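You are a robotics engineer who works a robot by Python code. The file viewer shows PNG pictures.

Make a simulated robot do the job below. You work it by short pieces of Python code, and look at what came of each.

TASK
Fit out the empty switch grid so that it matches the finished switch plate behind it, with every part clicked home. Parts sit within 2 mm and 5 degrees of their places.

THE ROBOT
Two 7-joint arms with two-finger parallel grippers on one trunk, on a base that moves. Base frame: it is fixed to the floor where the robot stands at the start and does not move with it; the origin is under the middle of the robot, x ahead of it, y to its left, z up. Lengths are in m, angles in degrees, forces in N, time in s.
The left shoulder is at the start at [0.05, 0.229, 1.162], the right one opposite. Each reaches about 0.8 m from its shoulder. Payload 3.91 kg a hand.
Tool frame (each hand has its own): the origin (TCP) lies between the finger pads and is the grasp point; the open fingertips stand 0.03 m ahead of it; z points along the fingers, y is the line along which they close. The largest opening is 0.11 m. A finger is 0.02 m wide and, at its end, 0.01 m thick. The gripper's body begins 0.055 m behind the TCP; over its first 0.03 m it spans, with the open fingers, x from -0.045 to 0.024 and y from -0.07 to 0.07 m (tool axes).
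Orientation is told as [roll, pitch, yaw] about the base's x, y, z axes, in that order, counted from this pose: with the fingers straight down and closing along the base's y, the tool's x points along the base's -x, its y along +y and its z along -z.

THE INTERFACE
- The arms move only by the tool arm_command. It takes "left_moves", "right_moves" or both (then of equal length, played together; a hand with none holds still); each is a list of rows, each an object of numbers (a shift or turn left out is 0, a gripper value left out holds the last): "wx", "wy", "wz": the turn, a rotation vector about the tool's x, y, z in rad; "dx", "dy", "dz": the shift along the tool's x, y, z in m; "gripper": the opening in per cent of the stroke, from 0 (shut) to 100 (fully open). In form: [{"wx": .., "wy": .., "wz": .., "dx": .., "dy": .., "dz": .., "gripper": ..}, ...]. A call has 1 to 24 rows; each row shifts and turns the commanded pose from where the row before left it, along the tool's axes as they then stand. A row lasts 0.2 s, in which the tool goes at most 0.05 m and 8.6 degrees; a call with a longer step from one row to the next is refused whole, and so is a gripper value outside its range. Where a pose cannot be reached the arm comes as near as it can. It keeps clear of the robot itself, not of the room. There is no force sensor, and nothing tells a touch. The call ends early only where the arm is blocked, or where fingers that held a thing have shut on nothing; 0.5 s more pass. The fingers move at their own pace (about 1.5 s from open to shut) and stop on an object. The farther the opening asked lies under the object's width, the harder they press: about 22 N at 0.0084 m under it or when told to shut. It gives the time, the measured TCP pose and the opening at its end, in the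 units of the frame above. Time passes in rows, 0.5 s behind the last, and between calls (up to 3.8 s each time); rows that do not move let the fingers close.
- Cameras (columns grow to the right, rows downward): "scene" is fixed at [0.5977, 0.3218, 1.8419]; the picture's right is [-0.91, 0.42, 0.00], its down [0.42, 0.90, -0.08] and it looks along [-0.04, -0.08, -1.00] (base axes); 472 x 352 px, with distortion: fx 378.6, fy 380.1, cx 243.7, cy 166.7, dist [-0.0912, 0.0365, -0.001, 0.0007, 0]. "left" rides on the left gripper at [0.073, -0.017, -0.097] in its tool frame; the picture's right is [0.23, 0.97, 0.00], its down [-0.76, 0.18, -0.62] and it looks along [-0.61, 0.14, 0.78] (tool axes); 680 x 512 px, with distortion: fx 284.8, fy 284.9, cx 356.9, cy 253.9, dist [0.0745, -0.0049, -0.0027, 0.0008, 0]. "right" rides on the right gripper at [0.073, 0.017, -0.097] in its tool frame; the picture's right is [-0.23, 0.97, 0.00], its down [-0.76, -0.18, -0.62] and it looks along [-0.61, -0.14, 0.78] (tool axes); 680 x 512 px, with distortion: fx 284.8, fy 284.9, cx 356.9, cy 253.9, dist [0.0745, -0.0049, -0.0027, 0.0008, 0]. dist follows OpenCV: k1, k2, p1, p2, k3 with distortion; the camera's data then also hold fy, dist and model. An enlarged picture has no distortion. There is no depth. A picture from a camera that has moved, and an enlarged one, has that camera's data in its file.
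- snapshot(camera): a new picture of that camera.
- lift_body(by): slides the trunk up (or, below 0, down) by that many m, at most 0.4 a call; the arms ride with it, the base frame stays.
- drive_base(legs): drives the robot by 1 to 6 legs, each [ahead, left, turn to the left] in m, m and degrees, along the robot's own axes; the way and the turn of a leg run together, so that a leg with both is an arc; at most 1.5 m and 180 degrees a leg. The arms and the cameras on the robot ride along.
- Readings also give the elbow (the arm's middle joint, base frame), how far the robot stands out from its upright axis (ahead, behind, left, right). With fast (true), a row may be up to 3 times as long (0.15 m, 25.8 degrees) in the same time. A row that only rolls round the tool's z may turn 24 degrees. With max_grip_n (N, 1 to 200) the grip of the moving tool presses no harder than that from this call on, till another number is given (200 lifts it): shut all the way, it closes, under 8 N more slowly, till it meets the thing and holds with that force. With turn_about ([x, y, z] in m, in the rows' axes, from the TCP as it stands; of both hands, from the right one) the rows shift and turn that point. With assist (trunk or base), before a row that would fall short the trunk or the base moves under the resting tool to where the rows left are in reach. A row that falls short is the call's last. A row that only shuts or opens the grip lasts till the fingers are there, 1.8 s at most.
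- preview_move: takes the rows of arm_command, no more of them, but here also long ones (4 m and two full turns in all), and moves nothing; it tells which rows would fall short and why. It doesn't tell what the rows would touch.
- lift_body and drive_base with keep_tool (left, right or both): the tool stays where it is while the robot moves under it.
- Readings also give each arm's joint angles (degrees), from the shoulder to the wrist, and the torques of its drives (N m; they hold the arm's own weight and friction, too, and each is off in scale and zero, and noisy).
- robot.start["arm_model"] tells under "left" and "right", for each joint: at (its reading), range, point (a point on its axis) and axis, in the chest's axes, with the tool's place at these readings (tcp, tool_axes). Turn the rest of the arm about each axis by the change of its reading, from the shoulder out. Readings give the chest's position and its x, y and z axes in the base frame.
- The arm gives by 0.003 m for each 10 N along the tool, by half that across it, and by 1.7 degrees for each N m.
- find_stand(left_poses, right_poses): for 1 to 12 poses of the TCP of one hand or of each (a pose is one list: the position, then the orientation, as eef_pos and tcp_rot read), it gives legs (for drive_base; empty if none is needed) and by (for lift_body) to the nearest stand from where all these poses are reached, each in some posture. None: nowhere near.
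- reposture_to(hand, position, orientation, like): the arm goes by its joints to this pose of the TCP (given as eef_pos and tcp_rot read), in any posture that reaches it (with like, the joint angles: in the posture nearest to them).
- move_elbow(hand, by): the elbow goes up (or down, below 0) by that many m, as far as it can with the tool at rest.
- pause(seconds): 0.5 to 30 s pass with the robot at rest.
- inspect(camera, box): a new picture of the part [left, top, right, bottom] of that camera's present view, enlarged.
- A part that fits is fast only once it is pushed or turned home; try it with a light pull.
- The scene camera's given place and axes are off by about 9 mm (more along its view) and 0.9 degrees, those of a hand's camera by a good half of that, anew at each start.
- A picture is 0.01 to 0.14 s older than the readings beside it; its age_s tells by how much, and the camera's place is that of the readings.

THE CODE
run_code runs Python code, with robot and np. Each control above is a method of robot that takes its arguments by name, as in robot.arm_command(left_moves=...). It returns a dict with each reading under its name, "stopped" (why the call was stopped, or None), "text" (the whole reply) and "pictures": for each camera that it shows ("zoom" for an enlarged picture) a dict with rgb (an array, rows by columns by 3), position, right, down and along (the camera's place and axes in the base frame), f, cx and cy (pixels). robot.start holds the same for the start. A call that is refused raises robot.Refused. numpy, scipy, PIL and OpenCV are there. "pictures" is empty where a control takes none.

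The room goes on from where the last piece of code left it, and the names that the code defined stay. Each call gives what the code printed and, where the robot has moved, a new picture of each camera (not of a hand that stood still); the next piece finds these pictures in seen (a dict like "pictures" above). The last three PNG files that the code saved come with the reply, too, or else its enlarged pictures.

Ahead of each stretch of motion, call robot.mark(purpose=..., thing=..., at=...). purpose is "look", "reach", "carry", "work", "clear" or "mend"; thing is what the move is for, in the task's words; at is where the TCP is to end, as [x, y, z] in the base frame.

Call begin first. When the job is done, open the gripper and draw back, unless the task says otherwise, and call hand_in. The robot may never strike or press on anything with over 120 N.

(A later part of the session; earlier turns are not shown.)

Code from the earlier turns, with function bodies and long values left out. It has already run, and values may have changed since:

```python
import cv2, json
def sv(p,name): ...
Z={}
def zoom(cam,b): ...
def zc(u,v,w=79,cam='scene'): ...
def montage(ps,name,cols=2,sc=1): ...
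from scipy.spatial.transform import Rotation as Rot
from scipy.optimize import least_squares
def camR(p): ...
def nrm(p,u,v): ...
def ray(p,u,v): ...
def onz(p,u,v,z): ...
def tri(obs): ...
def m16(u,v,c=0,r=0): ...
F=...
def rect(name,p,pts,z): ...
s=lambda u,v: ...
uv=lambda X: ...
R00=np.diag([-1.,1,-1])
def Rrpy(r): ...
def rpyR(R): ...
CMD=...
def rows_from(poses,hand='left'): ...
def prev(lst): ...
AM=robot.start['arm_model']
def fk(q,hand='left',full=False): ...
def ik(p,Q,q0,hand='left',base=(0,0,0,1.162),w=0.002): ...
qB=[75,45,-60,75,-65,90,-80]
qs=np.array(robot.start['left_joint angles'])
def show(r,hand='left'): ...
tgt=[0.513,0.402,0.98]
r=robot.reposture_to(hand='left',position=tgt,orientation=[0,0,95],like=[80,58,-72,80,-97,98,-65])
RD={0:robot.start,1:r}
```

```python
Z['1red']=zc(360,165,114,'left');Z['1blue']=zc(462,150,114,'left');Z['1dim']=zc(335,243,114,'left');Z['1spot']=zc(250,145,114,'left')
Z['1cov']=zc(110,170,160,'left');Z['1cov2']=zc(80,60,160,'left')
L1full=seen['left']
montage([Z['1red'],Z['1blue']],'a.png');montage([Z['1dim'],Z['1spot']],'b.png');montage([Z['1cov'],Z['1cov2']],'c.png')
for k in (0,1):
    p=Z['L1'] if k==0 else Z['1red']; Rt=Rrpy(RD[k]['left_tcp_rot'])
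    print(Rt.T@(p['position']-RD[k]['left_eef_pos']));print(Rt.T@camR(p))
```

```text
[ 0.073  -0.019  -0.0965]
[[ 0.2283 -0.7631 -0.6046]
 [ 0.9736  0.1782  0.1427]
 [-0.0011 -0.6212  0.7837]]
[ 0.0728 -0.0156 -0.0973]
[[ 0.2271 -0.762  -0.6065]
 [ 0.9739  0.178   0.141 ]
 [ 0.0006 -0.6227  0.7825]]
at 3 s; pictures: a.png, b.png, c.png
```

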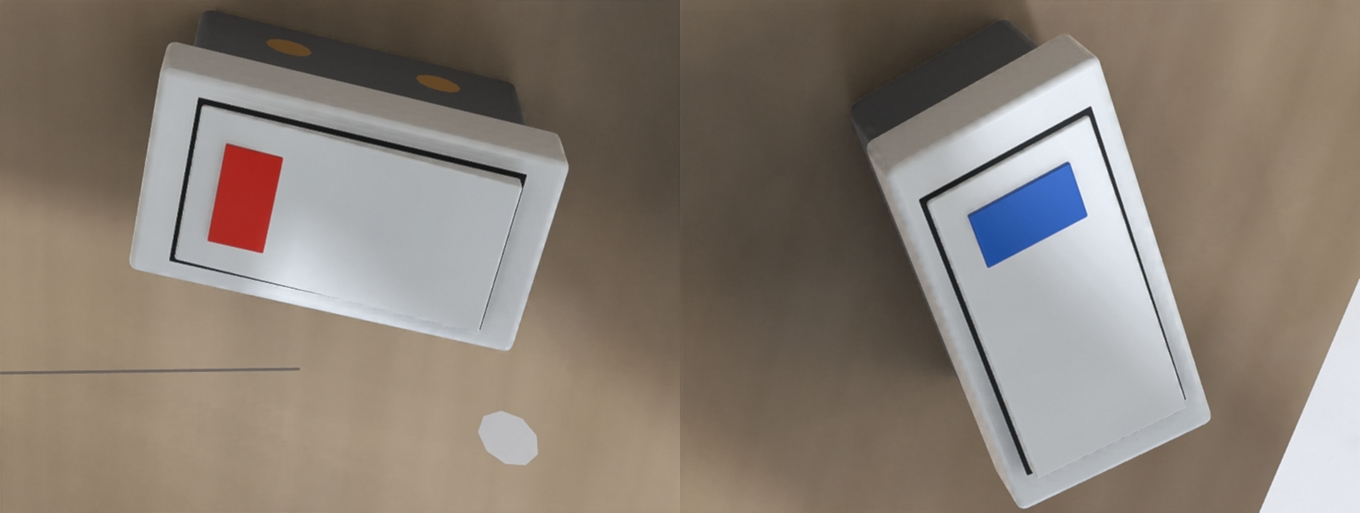

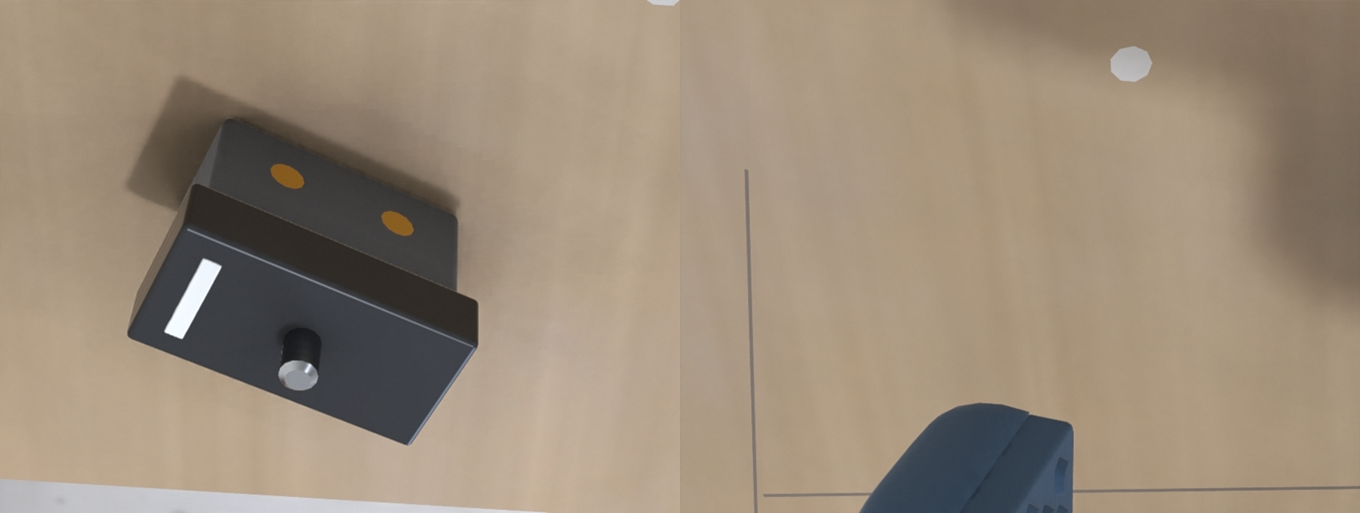

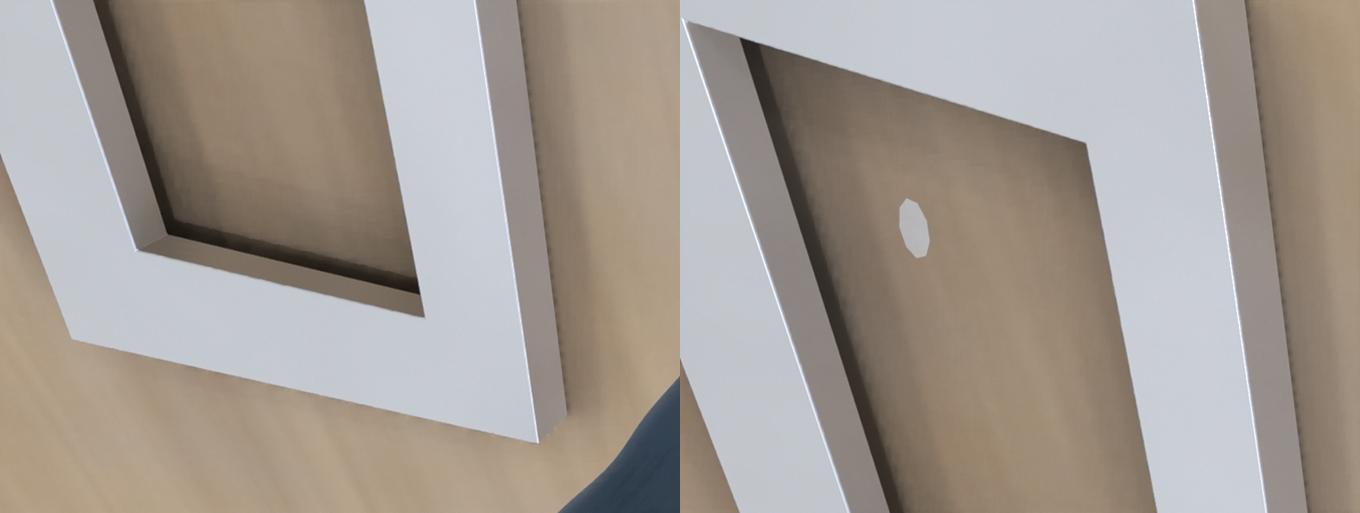

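```python
from scipy import ndimage as ni
def blob(p,u,v,rad=70):
    im=ni.gaussian_filter(np.asarray(p['rgb'],float),(0.7,0.7,0)); u=int(round(u));v=int(round(v))
    c=im[v-1:v+2,u-1:u+2].mean((0,1)); d=np.linalg.norm(im-c,axis=2)
    yy,xx=np.mgrid[:d.shape[0],:d.shape[1]]; near=np.hypot(xx-u,yy-v)<rad
    t=25
    for _ in range(3):
        lab,_n=ni.label((d<t)&near); m=ni.binary_fill_holes(lab==lab[v,u])
        ring=ni.binary_dilation(m,iterations=6)&~ni.binary_dilation(m,iterations=3); t=0.5*np.median(d[ring])
    cu,cv_=xx[m].mean(),yy[m].mean()
    if np.hypot(cu-u,cv_-v)>5: print('blob moved',u,v,cu,cv_,m.sum())
    return cu,cv_
def fitedge(p,a,b,rng=4,pol=0,minfrac=0.3,ming=4):
    im=np.asarray(p['rgb'],float); H,W=im.shape[:2]
    a=np.array(a,float);b=np.array(b,float);Ln=np.linalg.norm(b-a)
    if Ln<12: return None
    t=(b-a)/Ln;n=np.array([-t[1],t[0]])
    ss=np.arange(4,Ln-4,2.);C=a+ss[:,None]*t
    ok=(C[:,0]>rng+2)&(C[:,0]<W-rng-3)&(C[:,1]>rng+2)&(C[:,1]<H-rng-3);ss=ss[ok];C=C[ok]
    if len(ss)<6: return None
    oo=np.arange(-rng-2,rng+2.01,0.25);Pp=C[:,None,:]+oo[None,:,None]*n
    pr=np.stack([ni.map_coordinates(im[...,c],[Pp[...,1],Pp[...,0]],order=1) for c in range(3)],-1)
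    g=ni.gaussian_filter1d(ni.uniform_filter1d(pr,3,axis=0),3,axis=1,order=1)*4
    g=np.linalg.norm(g,axis=2) if pol==0 else pol*g.sum(2)/1.73
    g=g[:,8:-8];oo=oo[8:-8];k=g.argmax(1);gm=g.max(1);ok=(k>0)&(k<len(oo)-1)&(gm>ming)
    if ok.sum()<6: return None
    s_=ss[ok];o_=oo[k[ok]];best=None;rs=np.random.RandomState(0)
    for _ in range(80):
        i,j=rs.choice(len(s_),2,replace=False)
        sl=(o_[j]-o_[i])/(s_[j]-s_[i])
        if abs(sl)>0.06: continue
        m=abs(o_[i]+sl*(s_-s_[i])-o_)<0.6
        if best is None or m.sum()>best.sum():best=m
    if best is None or best.sum()<max(6,minfrac*len(ss)): return None
    c=np.polyfit(s_[best],o_[best],1);e=np.percentile(s_[best],[8,92])
    return [a+x*t+np.polyval(c,x)*n for x in e]
# ---- bundle
PAR={};PRI={}
def par(n,v,sig=None):
    PAR[n]=np.atleast_1d(np.array(v,float)).copy()
    if sig is not None: PRI[n]=(PAR[n].copy(),np.broadcast_to(np.array(sig,float),PAR[n].shape).copy())
rv=lambda w:cv2.Rodrigues(np.asarray(w,float))[0]
lg=lambda R:cv2.Rodrigues(R)[0].ravel() if np.trace(R)<2.9 else 0.5*np.array([R[2,1]-R[1,2],R[0,2]-R[2,0],R[1,0]-R[0,1]])
D=np.pi/180
Rc0=camR(dict(right=[0.2276,0.9738,0],down=[-0.7623,0.1781,-0.6222],along=[-0.6059,0.1416,0.7829]));tc0=np.array([0.073,-0.017,-0.097])
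par('ext',np.zeros(6),[.003]*3+[.35*D]*3)
VIEW={}
def addfixed(n,p,sp,sr): VIEW[n]=dict(kind='f',R=camR(p),t=np.array(p['position']));par('v'+n,np.zeros(6),list(np.broadcast_to(sp,3))+[sr*D]*3)
def addleft(n,p,r,cmd=None):
    R1=Rrpy(r['left_tcp_rot']);R2=camR(p)@Rc0.T;Rs=[R1,R2]+([cmd[1]] if cmd else [])
    R=Rot.from_matrix(Rs).mean().as_matrix()
    ts=[np.array(r['left_eef_pos']),p['position']-R@tc0]+([cmd[0]] if cmd else [])
    VIEW[n]=dict(kind='l',R=R,t=np.mean(ts,0),ts=ts,cmd=cmd);par('v'+n,np.zeros(6),[.0006]*3+[.08*D]*3)
def tool(n,P=PAR):
    v=VIEW[n];x=P['v'+n];return rv(x[3:])@v['R'],v['t']+x[:3]
def cam(n,P=PAR):
    if n=='T': R,t=np.eye(3),np.zeros(3)
    else:
        R,t=tool(n,P)
        if VIEW[n]['kind']=='f': return R,t
    return R@rv(P['ext'][3:])@Rc0,t+R@(tc0+P['ext'][:3])
def proj(n,p,X,P=PAR,c=None):
    R,t=c or cam(n,P);Y=(np.asarray(X)-t)@R
    return np.stack([p['cx']+p['f']*Y[...,0]/Y[...,2],p['cy']+p['f']*Y[...,1]/Y[...,2]],-1)
def back(n,p,u,v,z):
    R,t=cam(n);d=R@nrm(p,u,v);return t+d*(z-t[2])/d[2]
OBS={};EXTRA={}
def opt(key,n,pn,uvp,fn,sig=0.7): OBS[(key,n,pn)]=('p',n,pn,np.array(uvp,float),fn,sig)
def oedge(key,n,pn,pts,fn,sig=0.5): OBS[(key,n,pn)]=('e',n,pn,np.array(pts,float),fn,sig)
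def edgeline(fn,P,t):
    e=fn(P)
    if len(e)==2: return np.array(e)
    A,B,out,rr=e;m=np.cross(B-A,A-t);m/=np.linalg.norm(m)
    if m@out<0:m=-m
    return np.array([A+rr*m,B+rr*m])
def res1(o,P,C):
    k,n,pn,q,fn,sig=o
    if n not in C:C[n]=cam(n,P)
    if k=='p': return (proj(n,Z[pn],fn(P),P,C[n])-q)/sig
    a,b=proj(n,Z[pn],edgeline(fn,P,C[n][1]),P,C[n]);t=(b-a)/np.hypot(*(b-a))
    return ((q-a)@np.array([-t[1],t[0]]))/sig
class Spy(dict):
    def __getitem__(s,k): s.used.add(k);return dict.__getitem__(s,k)
def solve(it=8,rep=3):
    global COV,IDX
    IDX={};N=0
    for k,v in PAR.items(): IDX[k]=np.arange(N,N+len(v));N+=len(v)
    fs=[(k,(lambda P,C,o=o:res1(o,P,C)),True) for k,o in OBS.items()]+[(k,(lambda P,C,f=f:np.atleast_1d(f(P))),False) for k,f in EXTRA.items()]+[(('pri',k),(lambda P,C,k=k:(P[k]-PRI[k][0])/PRI[k][1]),False) for k in PRI]
    dep={k:[] for k in PAR};sl=[];M=0
    for i,(k,f,rb) in enumerate(fs):
        sp=Spy(PAR);sp.used=set();m=len(f(sp,{}));sl.append(slice(M,M+m));M+=m
        for u in sp.used:dep[u].append(i)
    for itn in range(it):
        C={};r0=np.concatenate([f(PAR,C) for k,f,rb in fs]);J=np.zeros((M,N))
        for k in PAR:
            for j in range(len(PAR[k])):
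                PAR[k][j]+=1e-6;C={}
                for i in dep[k]:J[sl[i],IDX[k][j]]=(fs[i][1](PAR,C)-r0[sl[i]])/1e-6
                PAR[k][j]-=1e-6
        w=np.ones(M)
        if itn>=2:
            for i,(k,f,rb) in enumerate(fs):
                if rb:w[sl[i]]=1/(1+np.mean(r0[sl[i]]**2)/4)
        H=J.T@(J*w[:,None])+np.eye(N)*1e-1;dx=-np.linalg.solve(H,J.T@(w*r0))
        for k in PAR:PAR[k]+=dx[IDX[k]]
    COV=np.linalg.inv(H);C={};bad=[]
    for k,f,rb in fs:
        e=f(PAR,C)
        if abs(e).max()>rep:bad.append((k,e.round(1)))
    print('n',M,N,'med',np.median(abs(r0)).round(2),'bad',len(bad))
    for b_ in bad[:25]:print('  ',*b_)
def sd(k):return np.sqrt(np.diag(COV))[IDX[k]]
def pp(*ks):
    for k in ks:print(k,(PAR[k]*1000).round(2),'+-',(sd(k)*1000).round(2))
addfixed('S',Z['rb'],[.005,.005,.009],.6);addfixed('R',Z['R3'],.003,.35)
addleft('0',Z['L1'],RD[0]);addleft('1',Z['1red'],RD[1],CMD['left'][:2])
par('zt',0.841);par('fing',[0.010,0.0554,0.030],[.001,.0004,.0004])
for pn,q,sx,sy in [('f0a',(454,129),1,-1),('f0a',(451,335),-1,-1),('f0b',(283,95),1,1),('f0b',(188,265),-1,1)]:
    opt(('fing',sx),'T',pn,q,lambda P,sx=sx,sy=sy:P['fing']*[sx,sy,1],2.0)
def freept(name,obs,table=False,ref=True,sig=0.7):
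    X,_=tri([(Z[pn],u,v) for n,pn,u,v in obs])
    if name not in PAR:par(name,X[:2] if table else X)
    for n,pn,u,v in obs:
        opt(name,n,pn,blob(Z[pn],u,v) if ref else (u,v),(lambda P:np.r_[P[name],P['zt']]) if table else (lambda P:P[name]),sig)
freept('spot',[('S','rb',*m16(445,991,0,1)),('0','L1',359,227),('1','1red',508,438)],True)
freept('spot2',[('S','rb',*m16(27,1048,0,1)),('0','L1',163,464),('1','1spot',451,64)],True)
freept('spot3',[('S','cover',*m16(309,213)),('1','1cov2',234,228)],True)
freept('redm',[('S','rb',*m16(236,960,0,1)),('0','L1',210,406),('R','R4',578,424),('1','1red',245,198)])
freept('bluem',[('S','rb',*m16(433,730,0,1)),('0','L1',166,191),('R','R4',544,104),('1','1blue',348,214)])
freept('dimm',[('S','dim',*m16(1075,893,1,1)),('0','L1',481,463),('1','1dim',193,299)])
freept('ro1',[('R','R4',456,296),('1','1red',437,84)]);freept('ro2',[('R','R4',434,376),('1','1red',288,47)])
freept('do1',[('0','L1',483,341),('1','1dim',397,223)]);freept('do2',[('0','L1',453,384),('1','1dim',287,176)])
freept('bo1',[('0','L1',150,110),('R','R4',424,25)])
def Rz(a):c,s=np.cos(a),np.sin(a);return np.array([[c,-s,0],[s,c,0],[0,0,1]])
par('grid',[0.566,0.174,0.884,13.8*D]);par('gdim',[0.0386,0.0695,0.0221,0.011,0.0252])
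def G(P,a,b,h=0):g=P['grid'];return g[:3]+Rz(g[3])@np.array([a,b,h])
gout=lambda P,sa,sb:G(P,sa*P['gdim'][0],sb*P['gdim'][1])
gslot=lambda P,i,sa,sb:G(P,sa*P['gdim'][2],(i-1.5)*P['gdim'][4]+sb*P['gdim'][3])
vw=dict(grid='S',L2='0',R1='R')
for k,(sa,sb) in dict(NL=(-1,1),FL=(1,1),NR=(-1,-1),FR=(1,-1)).items():
    for pn,u,v in F['g'+k]:opt('g'+k,vw[pn],pn,(u,v),lambda P,sa=sa,sb=sb:gout(P,sa,sb),1.5)
    for pn,u,v in F['h'+k]:opt('h'+k,vw[pn],pn,(u,v),lambda P,sa=sa,sb=sb:gslot(P,3 if sb>0 else 0,sa,sb),1.5)
par('cover',[0.708,0.445,0.85,2.4*D]);par('cdim',[0.0435,0.075,0.025,0.0507])
def CV(P,i,sa,sb,h=0):g=P['cover'];return g[:3]+Rz(g[3])@np.array([sa*P['cdim'][2*i],sb*P['cdim'][2*i+1],h])
for i,qs_ in enumerate([[(386,23),(584,413),(360,532),(163,141)],[(371,110),(505,374),(376,443),(241,178)]]):
    for q,(sa,sb) in zip(qs_,[(-1,-1),(-1,1),(1,1),(1,-1)]):opt(('cv',i,sa,sb),'S','cover',m16(*q),lambda P,i=i,sa=sa,sb=sb:CV(P,i,sa,sb),1.0)
for pn,q,i,sa,sb in [('1cov',(539,443),0,-1,1),('1cov',(72,339),0,1,1),('1cov',(425,318),1,-1,1),('1cov',(136,250),1,1,1),('1cov2',(407,143),1,-1,-1),('1cov2',(6,21),1,1,-1)]:
    opt(('cv',i,sa,sb),'1',pn,q,lambda P,i=i,sa=sa,sb=sb:CV(P,i,sa,sb),1.5)
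solve();pp(*PAR)
```

```text
n 159 81 med 0.18 bad 0
ext [ 0.5  -5.33 -4.19  1.8   3.34  7.72] +- [0.55 0.37 0.85 1.83 1.83 1.64]
vS [  0.57  -2.37   4.03  -0.2   -2.4  -12.42] +- [3.9  3.84 2.51 3.9  3.97 2.1 ]
vR [ 0.55 -2.44 -0.88  0.14  0.74  6.47] +- [1.56 1.55 1.53 2.49 3.51 2.32]
v0 [-0.03  0.08 -0.19 -0.25  0.22  0.12] +- [0.58 0.53 0.56 1.3  1.29 1.19]
v1 [ 0.    0.05  0.21 -0.08  0.25 -0.26] +- [0.58 0.53 0.56 1.31 1.29 1.19]
zt [838.53] +- [1.22]
fing [ 9.63 55.18 30.07] +- [0.11 0.33 0.39]
spot [477.03 439.1 ] +- [0.58 0.7 ]
spot2 [590.45 402.41] +- [0.71 0.73]
spot3 [725.69 413.23] +- [1.09 0.88]
redm [529.02 402.39 875.7 ] +- [0.59 0.68 1.14]
bluem [452.68 369.95 875.71] +- [0.53 0.61 1.07]
dimm [534.32 494.91 874.42] +- [0.64 0.79 1.17]
ro1 [507.5  389.43 849.36] +- [0.58 0.66 1.18]
ro2 [527.41 391.1  849.29] +- [0.6  0.68 1.21]
do1 [504.36 488.96 849.36] +- [0.61 0.77 1.22]
do2 [524.02 485.43 849.38] +- [0.63 0.78 1.23]
bo1 [443.27 363.21 849.54] +- [0.59 0.66 1.18]
grid [567.15 171.66 884.03 225.76] +- [0.84 0.85 1.3  3.6 ]
gdim [38.8  69.73 22.13 13.45 23.73] +- [   0.27    0.35    0.25 2631.17 1754.11]
cover [713.16 440.99 850.86  30.43] +- [1.02 0.91 1.28 2.45]
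cdim [43.7  75.29 25.43 50.89] +- [0.22 0.31 0.14 0.2 ]
at 3 s; pictures: none, as the robot has not moved
```

```python
# module: a toward mark, b left of it, h above its bottom
par('mdim',[0.024,0.012,0.0215,0.0105,0.026,0.035],0.002); par('mr',[0.0007],0.0003); par('rim',[0.0195,0.009],0.002)
par('red',[0.5168,0.4008,4.8*D]);par('blue',[0.443,0.378,-41*D]);par('dim',[0.516,0.498,-10.2*D])
PAR['gdim'][3:]=[0.011,0.0252]
def ontable(name): return lambda P:(Rz(P[name][2]),np.r_[P[name][:2],P['zt']])
def mod_edges(pf,c,rocker):
    R,t=pf(PAR);cl=R.T@(c-t);E={}
    def box(nm,dimf,topedges):
        L,W,h0,h1=dimf(PAR)
        vis={(0,1):cl[0]>L,(0,-1):cl[0]<-L,(1,1):cl[1]>W,(1,-1):cl[1]<-W,(2,1):cl[2]>h1,(2,-1):cl[2]<h0}
        for ax in range(3):
            i,j=[k for k in range(3) if k!=ax]
            for si in(-1,1):
                for sj in(-1,1):
                    if vis[(i,si)]==vis[(j,sj)]:continue
                    if not topedges and j==2 and sj==1:continue
                    def fn(P,ax=ax,i=i,j=j,si=si,sj=sj):
                        L,W,h0,h1=dimf(P);rr=P['mr'][0];hs=np.array([L,W,(h1-h0)/2])-rr
                        A=np.zeros(3);A[i]=si;A[j]=sj;o=A.copy();B=A.copy();A[ax]=-1;B[ax]=1
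                        R,t=pf(P);m=np.array([0,0,(h0+h1)/2]);return R@(A*hs+m)+t,R@(B*hs+m)+t,R@o,rr
                    E[(nm,ax,si,sj)]=fn
    box('fl',lambda P:P['mdim'][[0,1,4,5]],True)
    box('bd',lambda P:(P['mdim'][2],P['mdim'][3],0,P['mdim'][4]),False)
    return E
CS=[(-1,-1),(-1,1),(1,1),(1,-1)]
def grid_edges(slots=(0,1,2,3),outer=True):
    E={}
    for k in range(4):
        a,b=CS[k],CS[(k+1)%4]
        if outer:E[('go',k)]=lambda P,a=a,b=b:(gout(P,*a),gout(P,*b))
        for i in slots:E[('gs',i,k)]=lambda P,a=a,b=b,i=i:(gslot(P,i,*a),gslot(P,i,*b))
    return E
def cover_edges():
    return {('ce',i,k):(lambda P,i=i,k=k:(CV(P,i,*CS[k]),CV(P,i,*CS[(k+1)%4]))) for i in(0,1) for k in range(4)}
def auto(tag,n,pn,E,rng=4,skip=(),sig=0.5,minfrac=0.3):
    c=cam(n)
    for k,fn in E.items():
        OBS.pop(((tag,k),n,pn),None)
        if k in skip:continue
        a,b=proj(n,Z[pn],edgeline(fn,PAR,c[1]));q=fitedge(Z[pn],a,b,rng,minfrac=minfrac)
        if q is not None:oedge((tag,k),n,pn,q,fn,sig)
def over(n,pn,Es=(),sc=1,gain=1):
    im=np.clip(np.asarray(Z[pn]['rgb'],float)*gain,0,255).astype(np.uint8);im=cv2.resize(im,None,fx=sc,fy=sc,interpolation=cv2.INTER_CUBIC);c=cam(n)
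    I=lambda q:tuple(int(x) for x in np.clip(np.round(((np.array(q)+.5)*sc-.5)*16),-1e6,1e6))
    for E in Es:
        for k,fn in E.items():
            a,b=proj(n,Z[pn],edgeline(fn,PAR,c[1]));L_=np.linalg.norm(b-a)
            for s_ in np.linspace(0,1,max(2,int(L_/7))):cv2.circle(im,I(a+(b-a)*s_),10,(0,255,0),-1,cv2.LINE_AA,4)
    for k,o in OBS.items():
        if o[2]==pn:
            for q in np.atleast_2d(o[3]):cv2.circle(im,I(q),48,(255,0,255),1,cv2.LINE_AA,4)
    return im
def rimpt(pf,sa,sb):
    def f(P):R,t=pf(P);return t+R@np.array([sa*P['rim'][0],sb*P['rim'][1],P['mdim'][5]+0.0001])
    return f
for nm,n,pn,l in [('red','1','1red',[((199,97),1,-1),((170,261),1,1),((527,175),-1,-1),((481,331),-1,1)]),('blue','1','1blue',[((239,199),1,1),((412,106),1,-1),((347,476),-1,1),((506,401),-1,-1)])]:
    for q,sa,sb in l:opt((nm,'rim',sa,sb),n,pn,q,rimpt(ontable(nm),sa,sb),1.5)
MV=[('red','1','1red'),('blue','1','1blue'),('dim','1','1dim'),('red','0','L1'),('blue','0','L1'),('dim','0','L1'),('red','R','R4'),('blue','R','R4')]
solve(4)
for rng in(9,4,3):
    for nm,n,pn in MV:auto(nm,n,pn,mod_edges(ontable(nm),cam(n)[1],0),rng if n=='1' else min(rng,4),sig=0.7)
    for n,pn in[('S','grid'),('0','L2'),('R','R3')]:auto('g',n,pn,grid_edges(),2 if n=='S' else 3)
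    for n,pn in[('S','cover'),('1','1cov'),('1','1cov2')]:auto('c',n,pn,cover_edges(),2 if n=='S' else 3,sig=0.8)
    solve(5)
pp('ext','zt','mdim','mr','rim','red','blue','dim','grid','gdim','cover','cdim')
montage([over(n,pn,[mod_edges(ontable(nm),cam(n)[1],0)]) for nm,n,pn in [MV[0],MV[1],MV[2],MV[6]]],'a.png')
montage([over('0','L2',[grid_edges()]),over('R','R3',[grid_edges()])],'b.png')
```

```text
n 184 99 med 0.17 bad 0
n 410 99 med 0.32 bad 7
   (('red', ('bd', 2, 1, -1)), '1', '1red') [3.4 3.6]
   (('dim', ('fl', 1, 1, -1)), '1', '1dim') [-12.5 -12.7]
   (('red', ('bd', 0, -1, -1)), '0', 'L1') [-7.2 -6.6]
   (('red', ('bd', 2, 1, -1)), '0', 'L1') [-3.3 -2. ]
   (('blue', ('fl', 1, 1, -1)), 'R', 'R4') [-12.6 -12.4]
   (('g', ('gs', 2, 1)), 'S', 'grid') [3.  3.1]
   (('g', ('gs', 1, 3)), 'R', 'R3') [5.5 5.2]
n 452 99 med 0.25 bad 8
   (('dim', ('fl', 1, -1, 1)), '1', '1dim') [4.2 4.4]
   (('dim', ('bd', 0, -1, -1)), '1', '1dim') [4.1 4.6]
   (('red', ('bd', 2, 1, -1)), '0', 'L1') [-4. -3.]
   (('g', ('gs', 2, 1)), 'S', 'grid') [3.3 3.3]
   (('g', ('gs', 1, 3)), 'S', 'grid') [3.3 3. ]
   (('g', ('gs', 1, 1)), '0', 'L2') [-4.6 -4.7]
   (('g', ('gs', 1, 3)), '0', 'L2') [3.4 2.2]
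   (('g', ('gs', 1, 3)), 'R', 'R3') [7.3 7.3]
n 454 99 med 0.23 bad 6
   (('red', ('bd', 2, 1, -1)), '0', 'L1') [-2.6 -3.2]
   (('blue', ('bd', 0, -1, -1)), 'R', 'R4') [2.8 3.1]
   (('g', ('gs', 2, 1)), 'S', 'grid') [3.7 3.6]
   (('g', ('gs', 1, 3)), 'S', 'grid') [3.2 3.2]
   (('g', ('gs', 1, 1)), '0', 'L2') [-5.1 -4.6]
   (('g', ('gs', 1, 3)), '0', 'L2') [3.8 3.3]
ext [ 0.63 -5.08 -4.22  3.2   2.62  8.16] +- [0.47 0.28 0.83 1.22 1.25 1.57]
zt [838.49] +- [1.04]
mdim [24.97 12.49 21.86 10.72 24.03 36.07] +- [0.07 0.05 0.07 0.05 0.12 0.16]
mr [1.1] +- [0.13]
rim [20.08 10.12] +- [0.08 0.07]
red [516.54 401.21  83.16] +- [0.55 0.59 2.18]
blue [ 443.49  378.08 -730.27] +- [0.48 0.54 2.1 ]
dim [ 516.21  497.97 -176.  ] +- [0.59 0.68 3.29]
grid [567.03 171.26 884.51 226.24] +- [0.74 0.77 1.03 1.9 ]
gdim [38.98 69.81 22.11 12.58 24.27] +- [0.11 0.19 0.06 0.05 0.07]
cover [713.33 440.81 850.93  30.15] +- [0.93 0.83 1.08 1.94]
cdim [43.75 75.52 25.48 50.94] +- [0.14 0.23 0.09 0.15]
at 3 s; pictures: a.png, b.png
```

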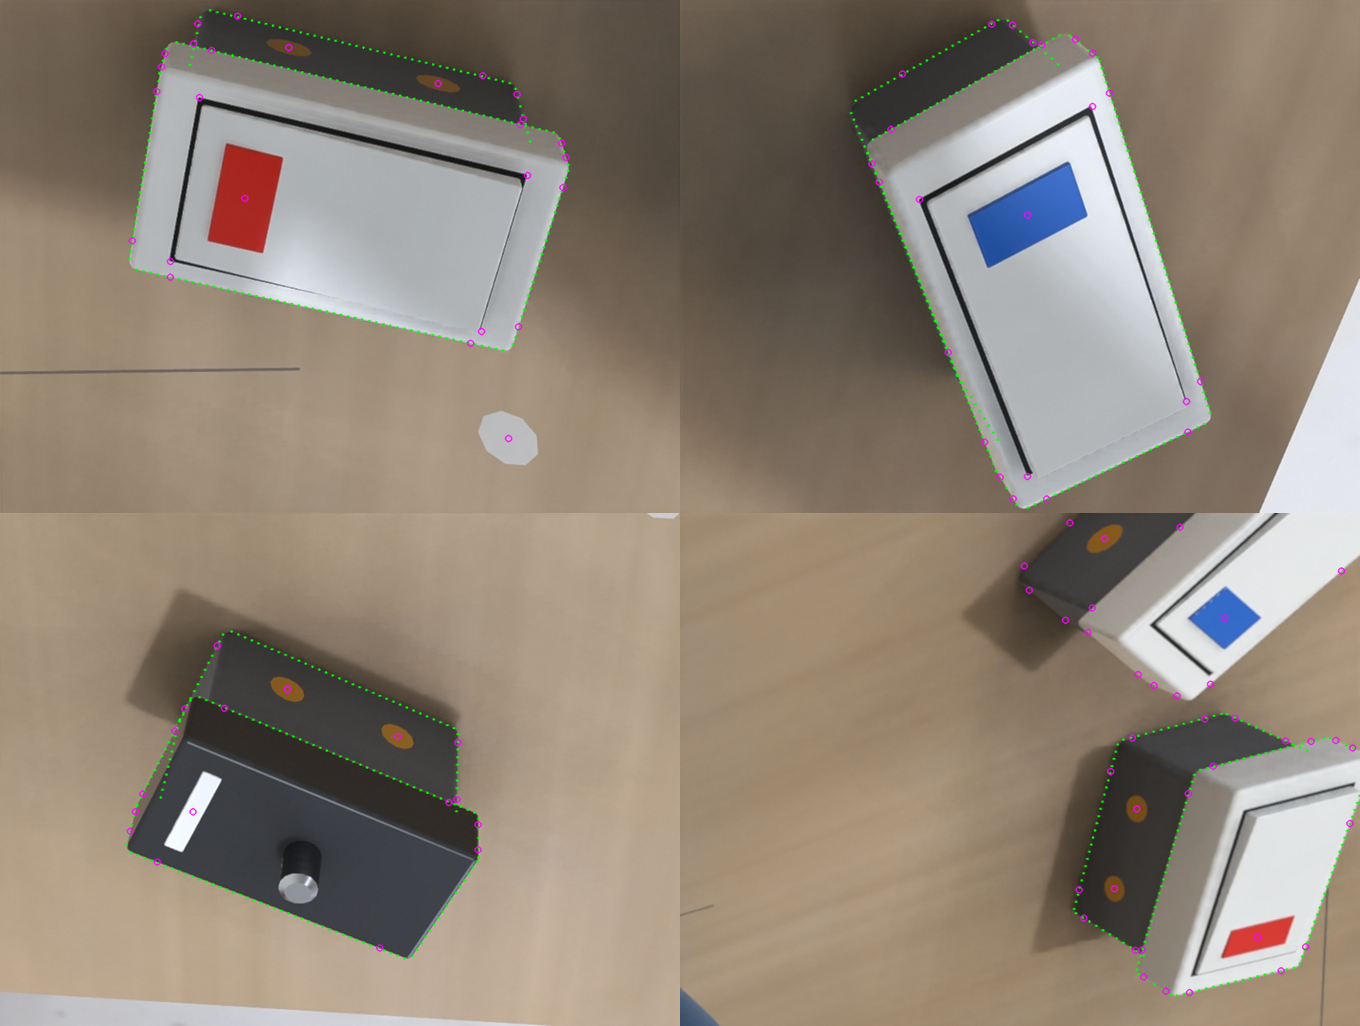

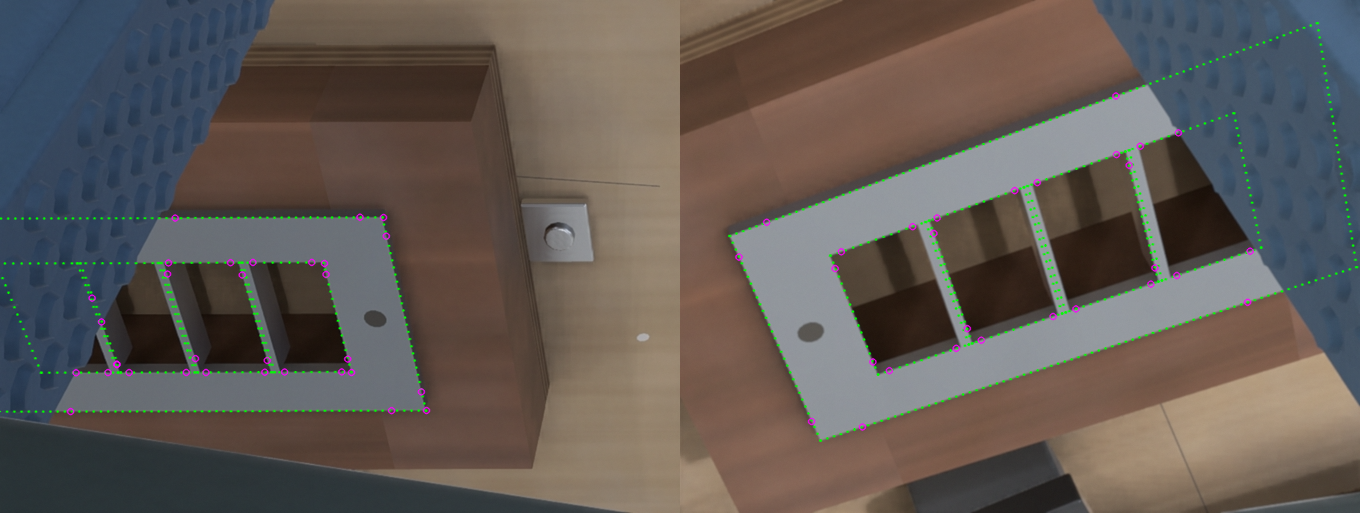

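```python
PAR['gdim'][3:]=[0.011,0.0253]
for rng in(3,2):
    for n,pn in[('S','grid'),('0','L2'),('R','R3')]:auto('g',n,pn,grid_edges(),2 if n=='S' else rng)
    solve(5)
pp('ext','zt','mdim','mr','rim','red','blue','dim','grid','gdim','cover','cdim','v1')
print(PAR['grid'][3]/D,PAR['red'][2]/D,tool('1')[1],VIEW['1']['ts'],rpyR(tool('1')[0]))
montage([over('0','L2',[grid_edges()]),over('R','R3',[grid_edges()])],'b.png')
```

```text
n 470 99 med 0.22 bad 2
   (('red', ('bd', 2, 1, -1)), '0', 'L1') [-2.8 -3.4]
   (('blue', ('bd', 0, -1, -1)), 'R', 'R4') [2.9 3.2]
n 470 99 med 0.2 bad 2
   (('red', ('bd', 2, 1, -1)), '0', 'L1') [-2.8 -3.4]
   (('blue', ('bd', 0, -1, -1)), 'R', 'R4') [2.9 3.3]
ext [ 0.63 -5.13 -4.17  2.91  2.48  8.11] +- [0.47 0.28 0.83 1.21 1.24 1.57]
zt [838.46] +- [1.04]
mdim [24.98 12.49 21.86 10.72 24.03 36.07] +- [0.07 0.05 0.07 0.05 0.13 0.16]
mr [1.08] +- [0.13]
rim [20.09 10.13] +- [0.08 0.07]
red [516.58 401.31  82.88] +- [0.55 0.59 2.18]
blue [ 443.49  378.19 -730.4 ] +- [0.48 0.54 2.1 ]
dim [ 516.26  498.11 -175.97] +- [0.59 0.68 3.3 ]
grid [567.03 171.19 884.51 226.02] +- [0.74 0.77 1.02 1.86]
gdim [39.   69.96 22.11 11.15 25.35] +- [0.11 0.18 0.06 0.04 0.07]
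cover [713.48 440.92 850.83  29.99] +- [0.93 0.82 1.08 1.94]
cdim [43.77 75.57 25.49 50.97] +- [0.14 0.23 0.09 0.15]
v1 [-0.07 -0.14  0.1   0.5   0.11 -0.39] +- [0.57 0.5  0.52 1.17 1.13 1.01]
12.950024005883215 4.748614416412612 [0.5132 0.4013 0.9801] [array([0.5141, 0.4012, 0.9799]), array([0.5126, 0.4012, 0.9802]), array([0.513, 0.402, 0.98 ])] [-0.071  -0.109  94.9684]
at 3 s; pictures: b.png
```

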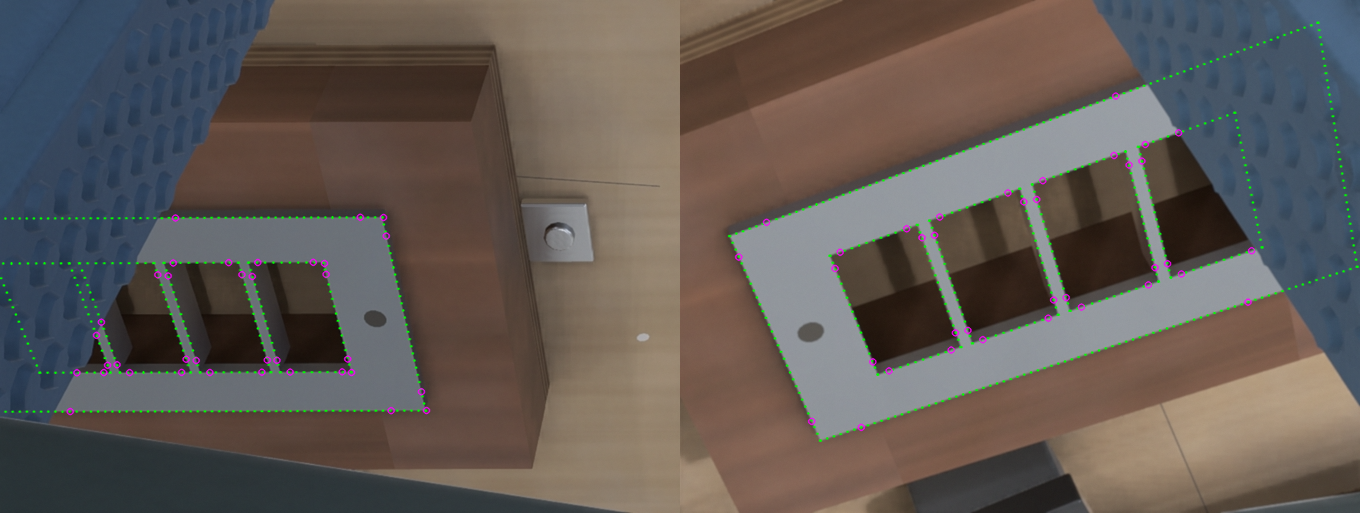

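```python
def ease(n): 
    s=np.arange(1,n+1)/n; return s*s*(3-2*s) if n>2 else s
def send(poses,hand='left',**kw):
    rows=rows_from(poses,hand); r=robot.arm_command(**{hand+'_moves':rows},**kw)
    g=[x[2] for x in poses if x[2] is not None]
    CMD[hand]=[poses[-1][0].copy(),poses[-1][1].copy(),g[-1] if g else CMD[hand][2]]
    show(r,hand)
    if r['stopped']:print(r['text'])
    return r
def line(p1,R1,n,g=None,start=None,lin=False):
    p0,R0_=(start or CMD['left'])[:2];p1=np.array(p1,float);R1=R0_ if R1 is None else R1
    w=Rot.from_matrix(R0_.T@R1).as_rotvec()
    return [(p0+(p1-p0)*s,R0_@rv(w*s),g) for s in (np.arange(1,n+1)/n if lin else ease(n))]
def hold(n=1,g=None,start=None):
    p0,R0_=(start or CMD['left'])[:2];return [(p0.copy(),R0_.copy(),g)]*n
tgt=[0.5165,0.4016,0.8952]
robot.mark(purpose='reach',thing='red rocker module',at=tgt)
r=send(line(tgt,Rrpy([0,0,94.75]),6,60));RD[2]=r
def zat(X,w=114,camn='left',n=None):
    p=LAST[camn]; R,t=cam(n); Y=(np.array(X)-t)@R
    K=np.array([[p['f'],0,p['cx']],[0,p['fy'],p['cy']],[0,0,1]])
    u,v=cv2.projectPoints(Y[None],np.zeros(3),np.zeros(3),K,np.array(p['dist']))[0].ravel()
    H_,W_=p['rgb'].shape[:2];h=w*H_/W_
    return zc(np.clip(u,w/2,W_-w/2),np.clip(v,h/2+1,H_-h/2-1),w,camn)
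LAST=robot.start['pictures']
def newview(k,r,cmd=True):
    RD[k]=r;p=robot.snapshot(camera='left')['pictures']['left'];addleft(str(k),p,r,[CMD['left'][0].copy(),CMD['left'][1].copy()] if cmd else None)
newview(2,r)
Z['2red']=zat([0.5166,0.4013,0.862],165,n='2')
montage([over('2','2red',[mod_edges(ontable('red'),cam('2')[1],0)],2)],'a.png',1)
```

```text
t 4.7 stopped None pos [0.5158, 0.4009, 0.8977] rot [-0.1, -0.1, 95.0] w 0.0657
  meas-cmd mm [-0.7 -0.7  2.5] cmd rot [ 0.    0.   94.75] q [69.6, 56.8, -72.7, 77.0, -100.9, 87.4, -66.3] tq [12.18, 3.44, 6.52, 0.52, -0.05, -0.2, 0.11] chest [0.0003, -0.0004, 1.1628]
at 5 s; pictures: scene, left, a.png
```

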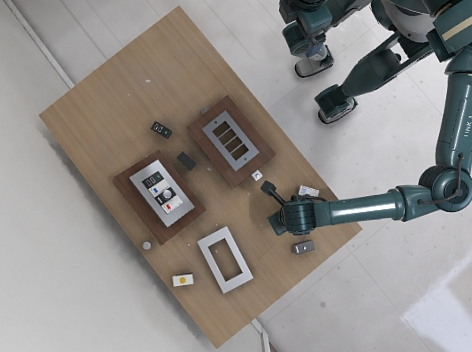

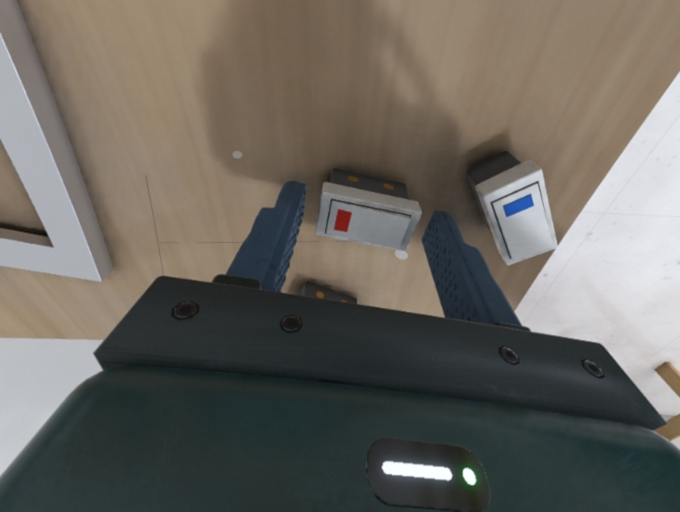

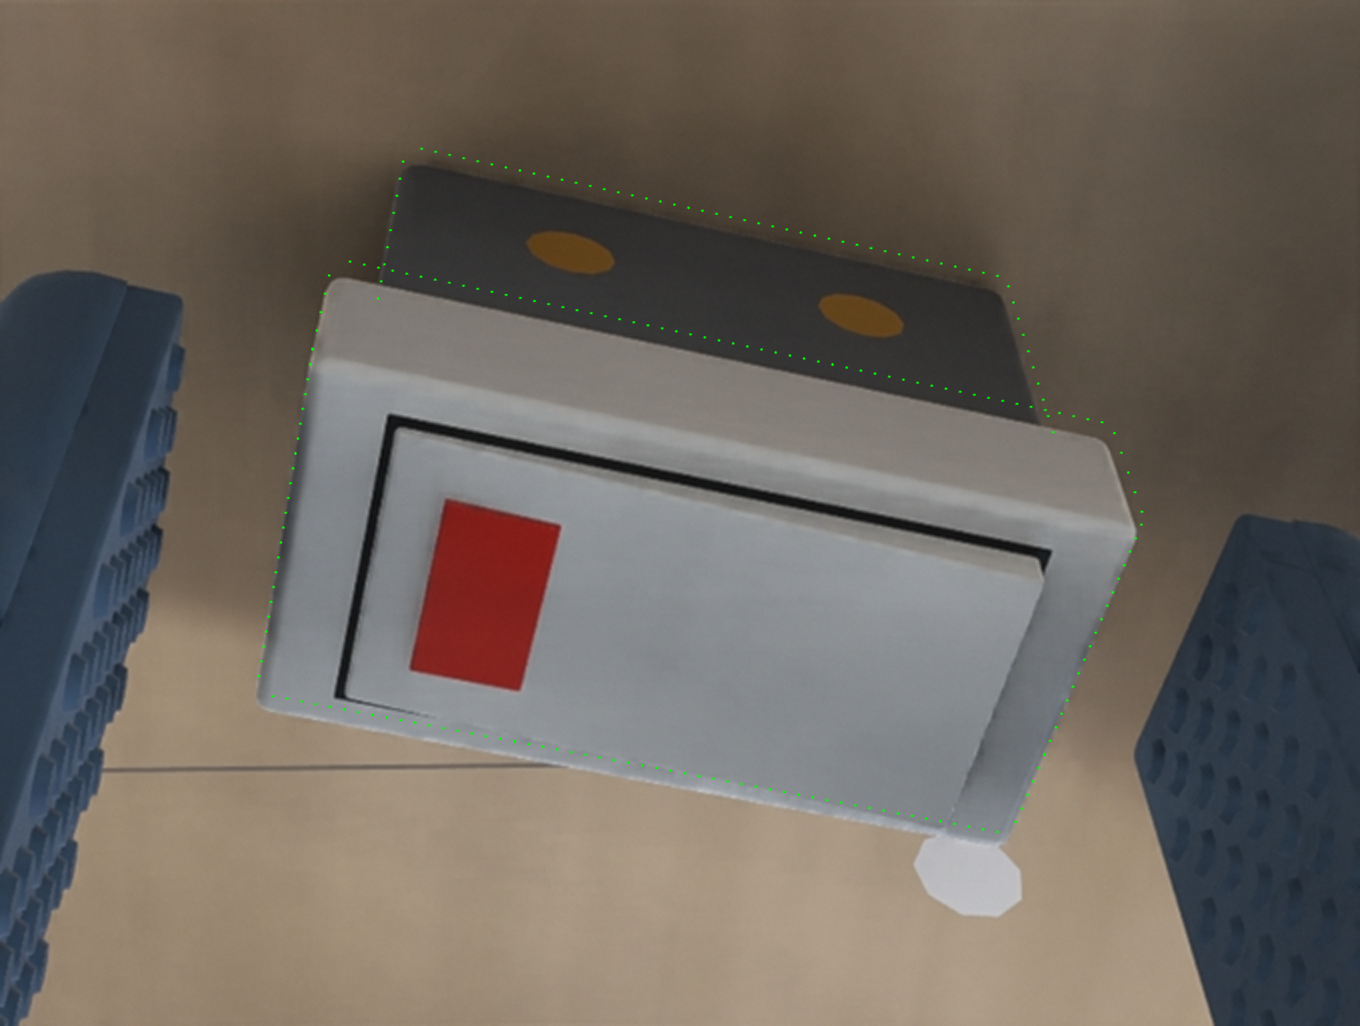

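```python
h2=lambda u,v:((u+.5)/2-.5,(v+.5)/2-.5)
def addpt(name,n,pn,q=None,table=False):
    fn=(lambda P:np.r_[P[name],P['zt']]) if len(PAR[name])==2 else (lambda P:P[name])
    if q is None:q=proj(n,Z[pn],fn(PAR))
    opt(name,n,pn,blob(Z[pn],*q),fn,0.7)
addpt('redm','2','2red',h2(485,595));addpt('ro1','2','2red',h2(861,315));addpt('ro2','2','2red',h2(570,252))
for q,sa,sb in [((388,413),1,-1),((334,697),1,1),((1052,549),-1,-1)]:opt(('red','rim',sa,sb),'2','2red',h2(*q),rimpt(ontable('red'),sa,sb),1.0)
for q,sx,sy in [((183,295),1,-1),((1238,513),1,1),((1132,753),-1,1)]:
    opt(('fing',sx,sy),'T','2red',h2(*q),lambda P,sx=sx,sy=sy:(P['fing']-[0,0.0222,0])*[sx,sy,1],2.0)
solve(4)
Z['2blue']=zat([0.4435,0.378,0.862],165,n='2');Z['2spot']=zc(210,190,165,'left');Z['2cov']=zc(83,230,165,'left')
addpt('bluem','2','2blue');addpt('spot2','2','2spot');solve(4)
for rng in (4,3):
    auto('red','2','2red',mod_edges(ontable('red'),cam('2')[1],0),rng,sig=.7);auto('blue','2','2blue',mod_edges(ontable('blue'),cam('2')[1],0),rng,sig=.7);auto('c','2','2cov',cover_edges(),rng,sig=.8)
    solve(4)
pp('ext','fing','zt','mdim','mr','rim','red','blue','dim','grid','gdim','v0','v1','v2')
print(tool('2')[1],VIEW['2']['ts'],rpyR(tool('2')[0]))
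R,t=tool('2');print('flange bottom centre in tool',R.T@(np.r_[PAR['red'][:2],PAR['zt']+PAR['mdim'][4]]-t))
for k in (0,1,2): print('fk',fk(RD[k]['left_joint angles'])[0]+[0,0,1.162],tool(str(k))[1])
montage([over('2','2red',[mod_edges(ontable('red'),cam('2')[1],0)]),over('2','2blue',[mod_edges(ontable('blue'),cam('2')[1],0)]),over('2','2cov',[cover_edges()]),over('2','2spot')],'a.png')
```

```text
n 494 105 med 0.21 bad 2
   (('red', ('bd', 2, 1, -1)), '0', 'L1') [-2.8 -3.4]
   (('blue', ('bd', 0, -1, -1)), 'R', 'R4') [2.9 3.2]
n 498 105 med 0.21 bad 2
   (('red', ('bd', 2, 1, -1)), '0', 'L1') [-2.8 -3.4]
   (('blue', ('bd', 0, -1, -1)), 'R', 'R4') [2.9 3.2]
n 542 105 med 0.23 bad 2
   (('red', ('bd', 2, 1, -1)), '0', 'L1') [-2.9 -3.5]
   (('blue', ('bd', 0, -1, -1)), 'R', 'R4') [3.  3.4]
n 544 105 med 0.23 bad 2
   (('red', ('bd', 2, 1, -1)), '0', 'L1') [-2.9 -3.5]
   (('blue', ('bd', 0, -1, -1)), 'R', 'R4') [3.  3.4]
ext [ 0.96 -5.29 -4.8   2.5   2.8   7.99] +- [0.4  0.24 0.73 1.02 1.08 1.45]
fing [ 9.65 55.49 30.1 ] +- [0.1  0.24 0.39]
zt [839.05] +- [0.84]
mdim [24.98 12.51 21.87 10.76 24.   36.04] +- [0.06 0.04 0.06 0.04 0.1  0.13]
mr [1.07] +- [0.12]
rim [20.08 10.12] +- [0.06 0.05]
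red [516.6  401.43  82.83] +- [0.4  0.48 1.88]
blue [ 443.46  378.31 -730.37] +- [0.37 0.44 1.81]
dim [ 516.3   498.28 -176.11] +- [0.44 0.54 3.25]
grid [567.03 171.15 885.02 225.72] +- [0.59 0.63 0.86 1.74]
gdim [39.02 70.   22.13 11.16 25.36] +- [0.1  0.15 0.05 0.03 0.06]
v0 [ 0.17  0.43  0.03 -0.31  0.34  0.05] +- [0.55 0.47 0.49 1.05 1.11 0.87]
v1 [-0.13  0.3   0.14  0.75  0.11 -0.71] +- [0.41 0.38 0.37 1.04 0.93 0.83]
v2 [-0.07 -0.56 -0.21 -0.7   0.3   0.78] +- [0.41 0.39 0.43 1.06 0.94 0.85]
[0.5161 0.4006 0.896 ] [array([0.5158, 0.4009, 0.8977]), array([0.5162, 0.4011, 0.8958]), array([0.5165, 0.4016, 0.8952])] [-0.0662 -0.0602 94.9187]
flange bottom centre in tool [-0.0007 -0.0005  0.033 ]
fk [0.2619 0.3239 1.1816] [0.2617 0.3238 1.1809]
fk [0.5131 0.402  0.9804] [0.5131 0.4018 0.9802]
fk [0.5167 0.4007 0.8963] [0.5161 0.4006 0.896 ]
at 5 s; pictures: a.png
```

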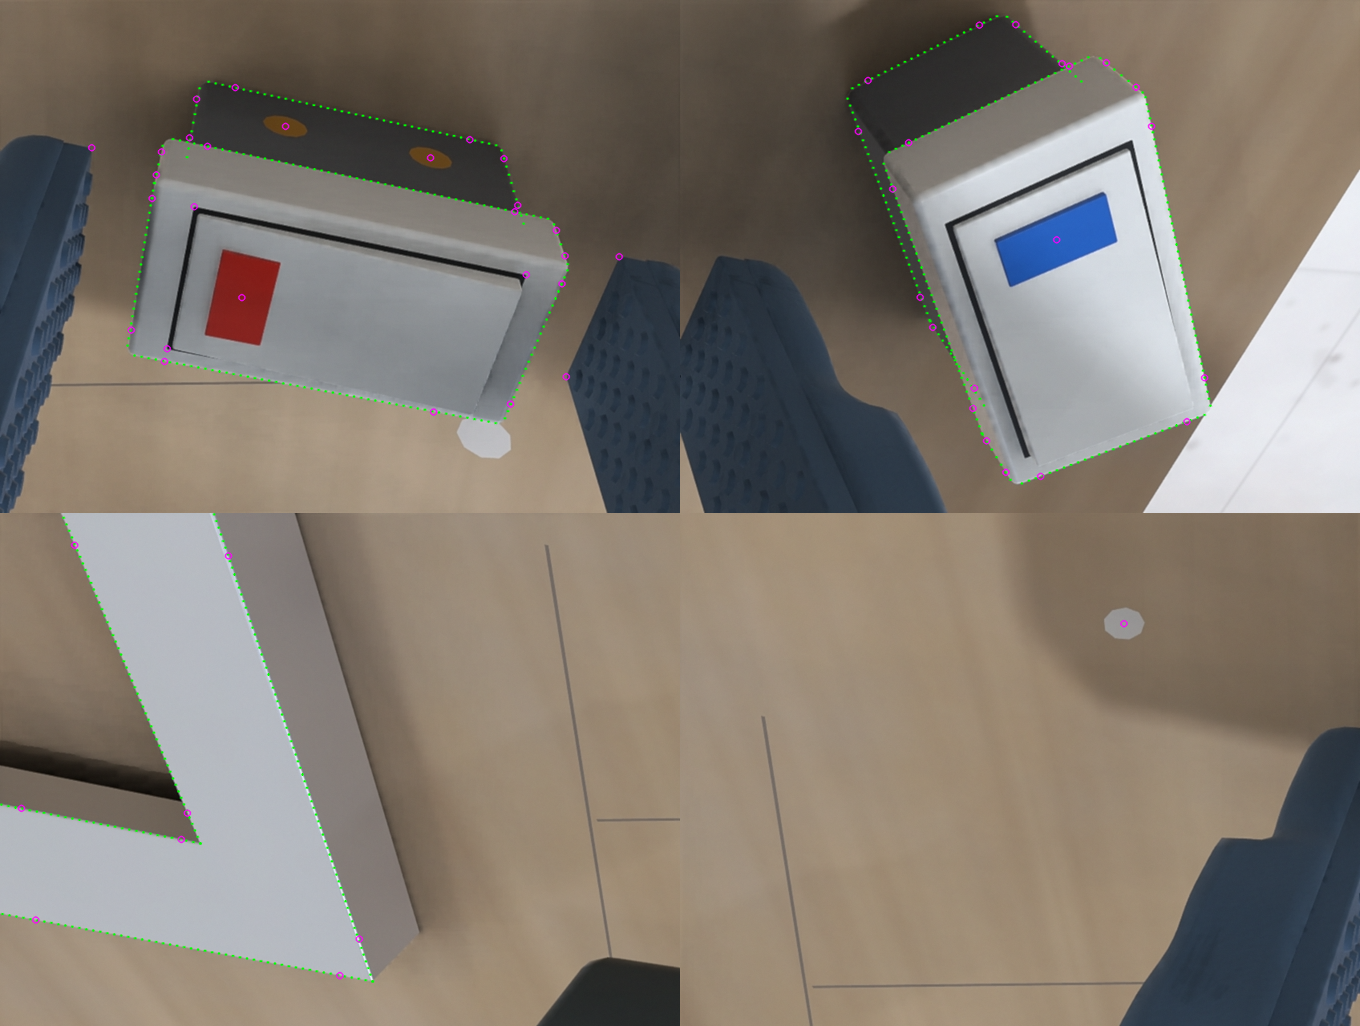

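```python
from math import comb
def addleft(n,p,r,cmd=None):
    R1=Rrpy(r['left_tcp_rot']);R2=camR(p)@Rc0.T;Rs=[R1,R2]+([cmd[1]] if cmd else [])
    R=Rot.from_matrix(Rs).mean().as_matrix()
    f_=CH[1]@fk(r['left_joint angles'])[0]+CH[0]
    ts=[np.array(r['left_eef_pos']),p['position']-R@tc0,f_]+([cmd[0]] if cmd else [])
    VIEW[n]=dict(kind='l',R=R,t=np.mean(ts,0),ts=ts,cmd=cmd);par('v'+n,np.zeros(6),[.0005]*3+[.08*D]*3)
CH=[np.array([0,0,1.162]),np.eye(3)]
def bez(ctrl,R1,n,g=None,start=None,r0=0.1,r1=0.9):
    p0,R0_=(start or CMD['left'])[:2];C=np.array([p0]+list(ctrl),float);m=len(C)-1
    tt=np.linspace(0,1,400);Bz=sum(comb(m,i)*((tt**i)*(1-tt)**(m-i))[:,None]*C[i] for i in range(m+1))
    al=np.r_[0,np.cumsum(np.linalg.norm(np.diff(Bz,axis=0),axis=1))];al/=al[-1]
    w=Rot.from_matrix(R0_.T@R1).as_rotvec();out=[]
    for k,s in enumerate(ease(n)):
        x=np.clip(((k+1)/n-r0)/(r1-r0),0,1);x=0.5*x+0.5*x*x*(3-2*x)
        out.append((np.array([np.interp(s,al,Bz[:,j]) for j in range(3)]),R0_@rv(w*x),g))
    return out
def slotc(i):return G(PAR,0,(i-1.5)*PAR['gdim'][4])
r=send(hold(1,0))
assert 0.044<r['left_gripper_width']<0.052
gy=PAR['grid'][3]/D;Rg=Rrpy([0,0,90+gy])
tgt=slotc(3)+[0,0,0.007]-Rg@np.array([-0.0007,0,0.057])
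robot.mark(purpose='carry',thing='red rocker module',at=tgt.tolist())
p0=CMD['left'][0]
ps=bez([p0+[0,0,0.10],tgt+[0,0,0.05],tgt],Rg,12);print(np.array([x[0] for x in ps]))
r=send(ps);newview(3,r)
Z['3m']=zat(tool('3')[1]+[0,0,-0.038],150,n='3');Z['3g']=zat(slotc(1),150,n='3');Z['3g2']=zat(slotc(3),165,n='3');Z['3R']=zc(465,250,114,'right')
montage([Z['3m'],over('3','3g',[grid_edges()]),over('3','3g2',[grid_edges()]),over('R','3R',[grid_edges()])],'a.png')
```

```text
t 5.7 stopped None pos [0.5178, 0.3998, 0.8956] rot [-0.1, -0.1, 94.8] w 0.0489
  meas-cmd mm [ 1.3 -1.8  0.4] cmd rot [ 0.    0.   94.75] q [69.6, 56.7, -72.7, 76.9, -100.9, 87.4, -66.6] tq [12.04, 3.05, 6.54, 0.1, -0.03, -0.17, 0.07] chest [0.0003, -0.0004, 1.1628]
[[0.5165 0.4014 0.9002]
 [0.517  0.3992 0.9138]
 [0.5189 0.3906 0.9327]
 [0.5227 0.373  0.9515]
 [0.5282 0.3478 0.9663]
 [0.5346 0.3185 0.9758]
 [0.5412 0.288  0.9801]
 [0.5475 0.259  0.9796]
 [0.5529 0.2339 0.9746]
 [0.5569 0.2159 0.9651]
 [0.5585 0.2082 0.954 ]
 [0.5587 0.2076 0.949 ]]
t 8.5 stopped None pos [0.559, 0.2077, 0.9474] rot [-0.2, 0.0, 102.8] w 0.0489
  meas-cmd mm [ 0.3  0.1 -1.6] cmd rot [  0.     0.   102.93] q [77.3, 33.0, -73.0, 74.7, -103.2, 96.5, -37.8] tq [14.92, 0.99, 6.4, 0.87, -0.08, -0.2, 0.1] chest [0.0003, -0.0004, 1.1628]
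at 9 s; pictures: scene, left, a.png
```

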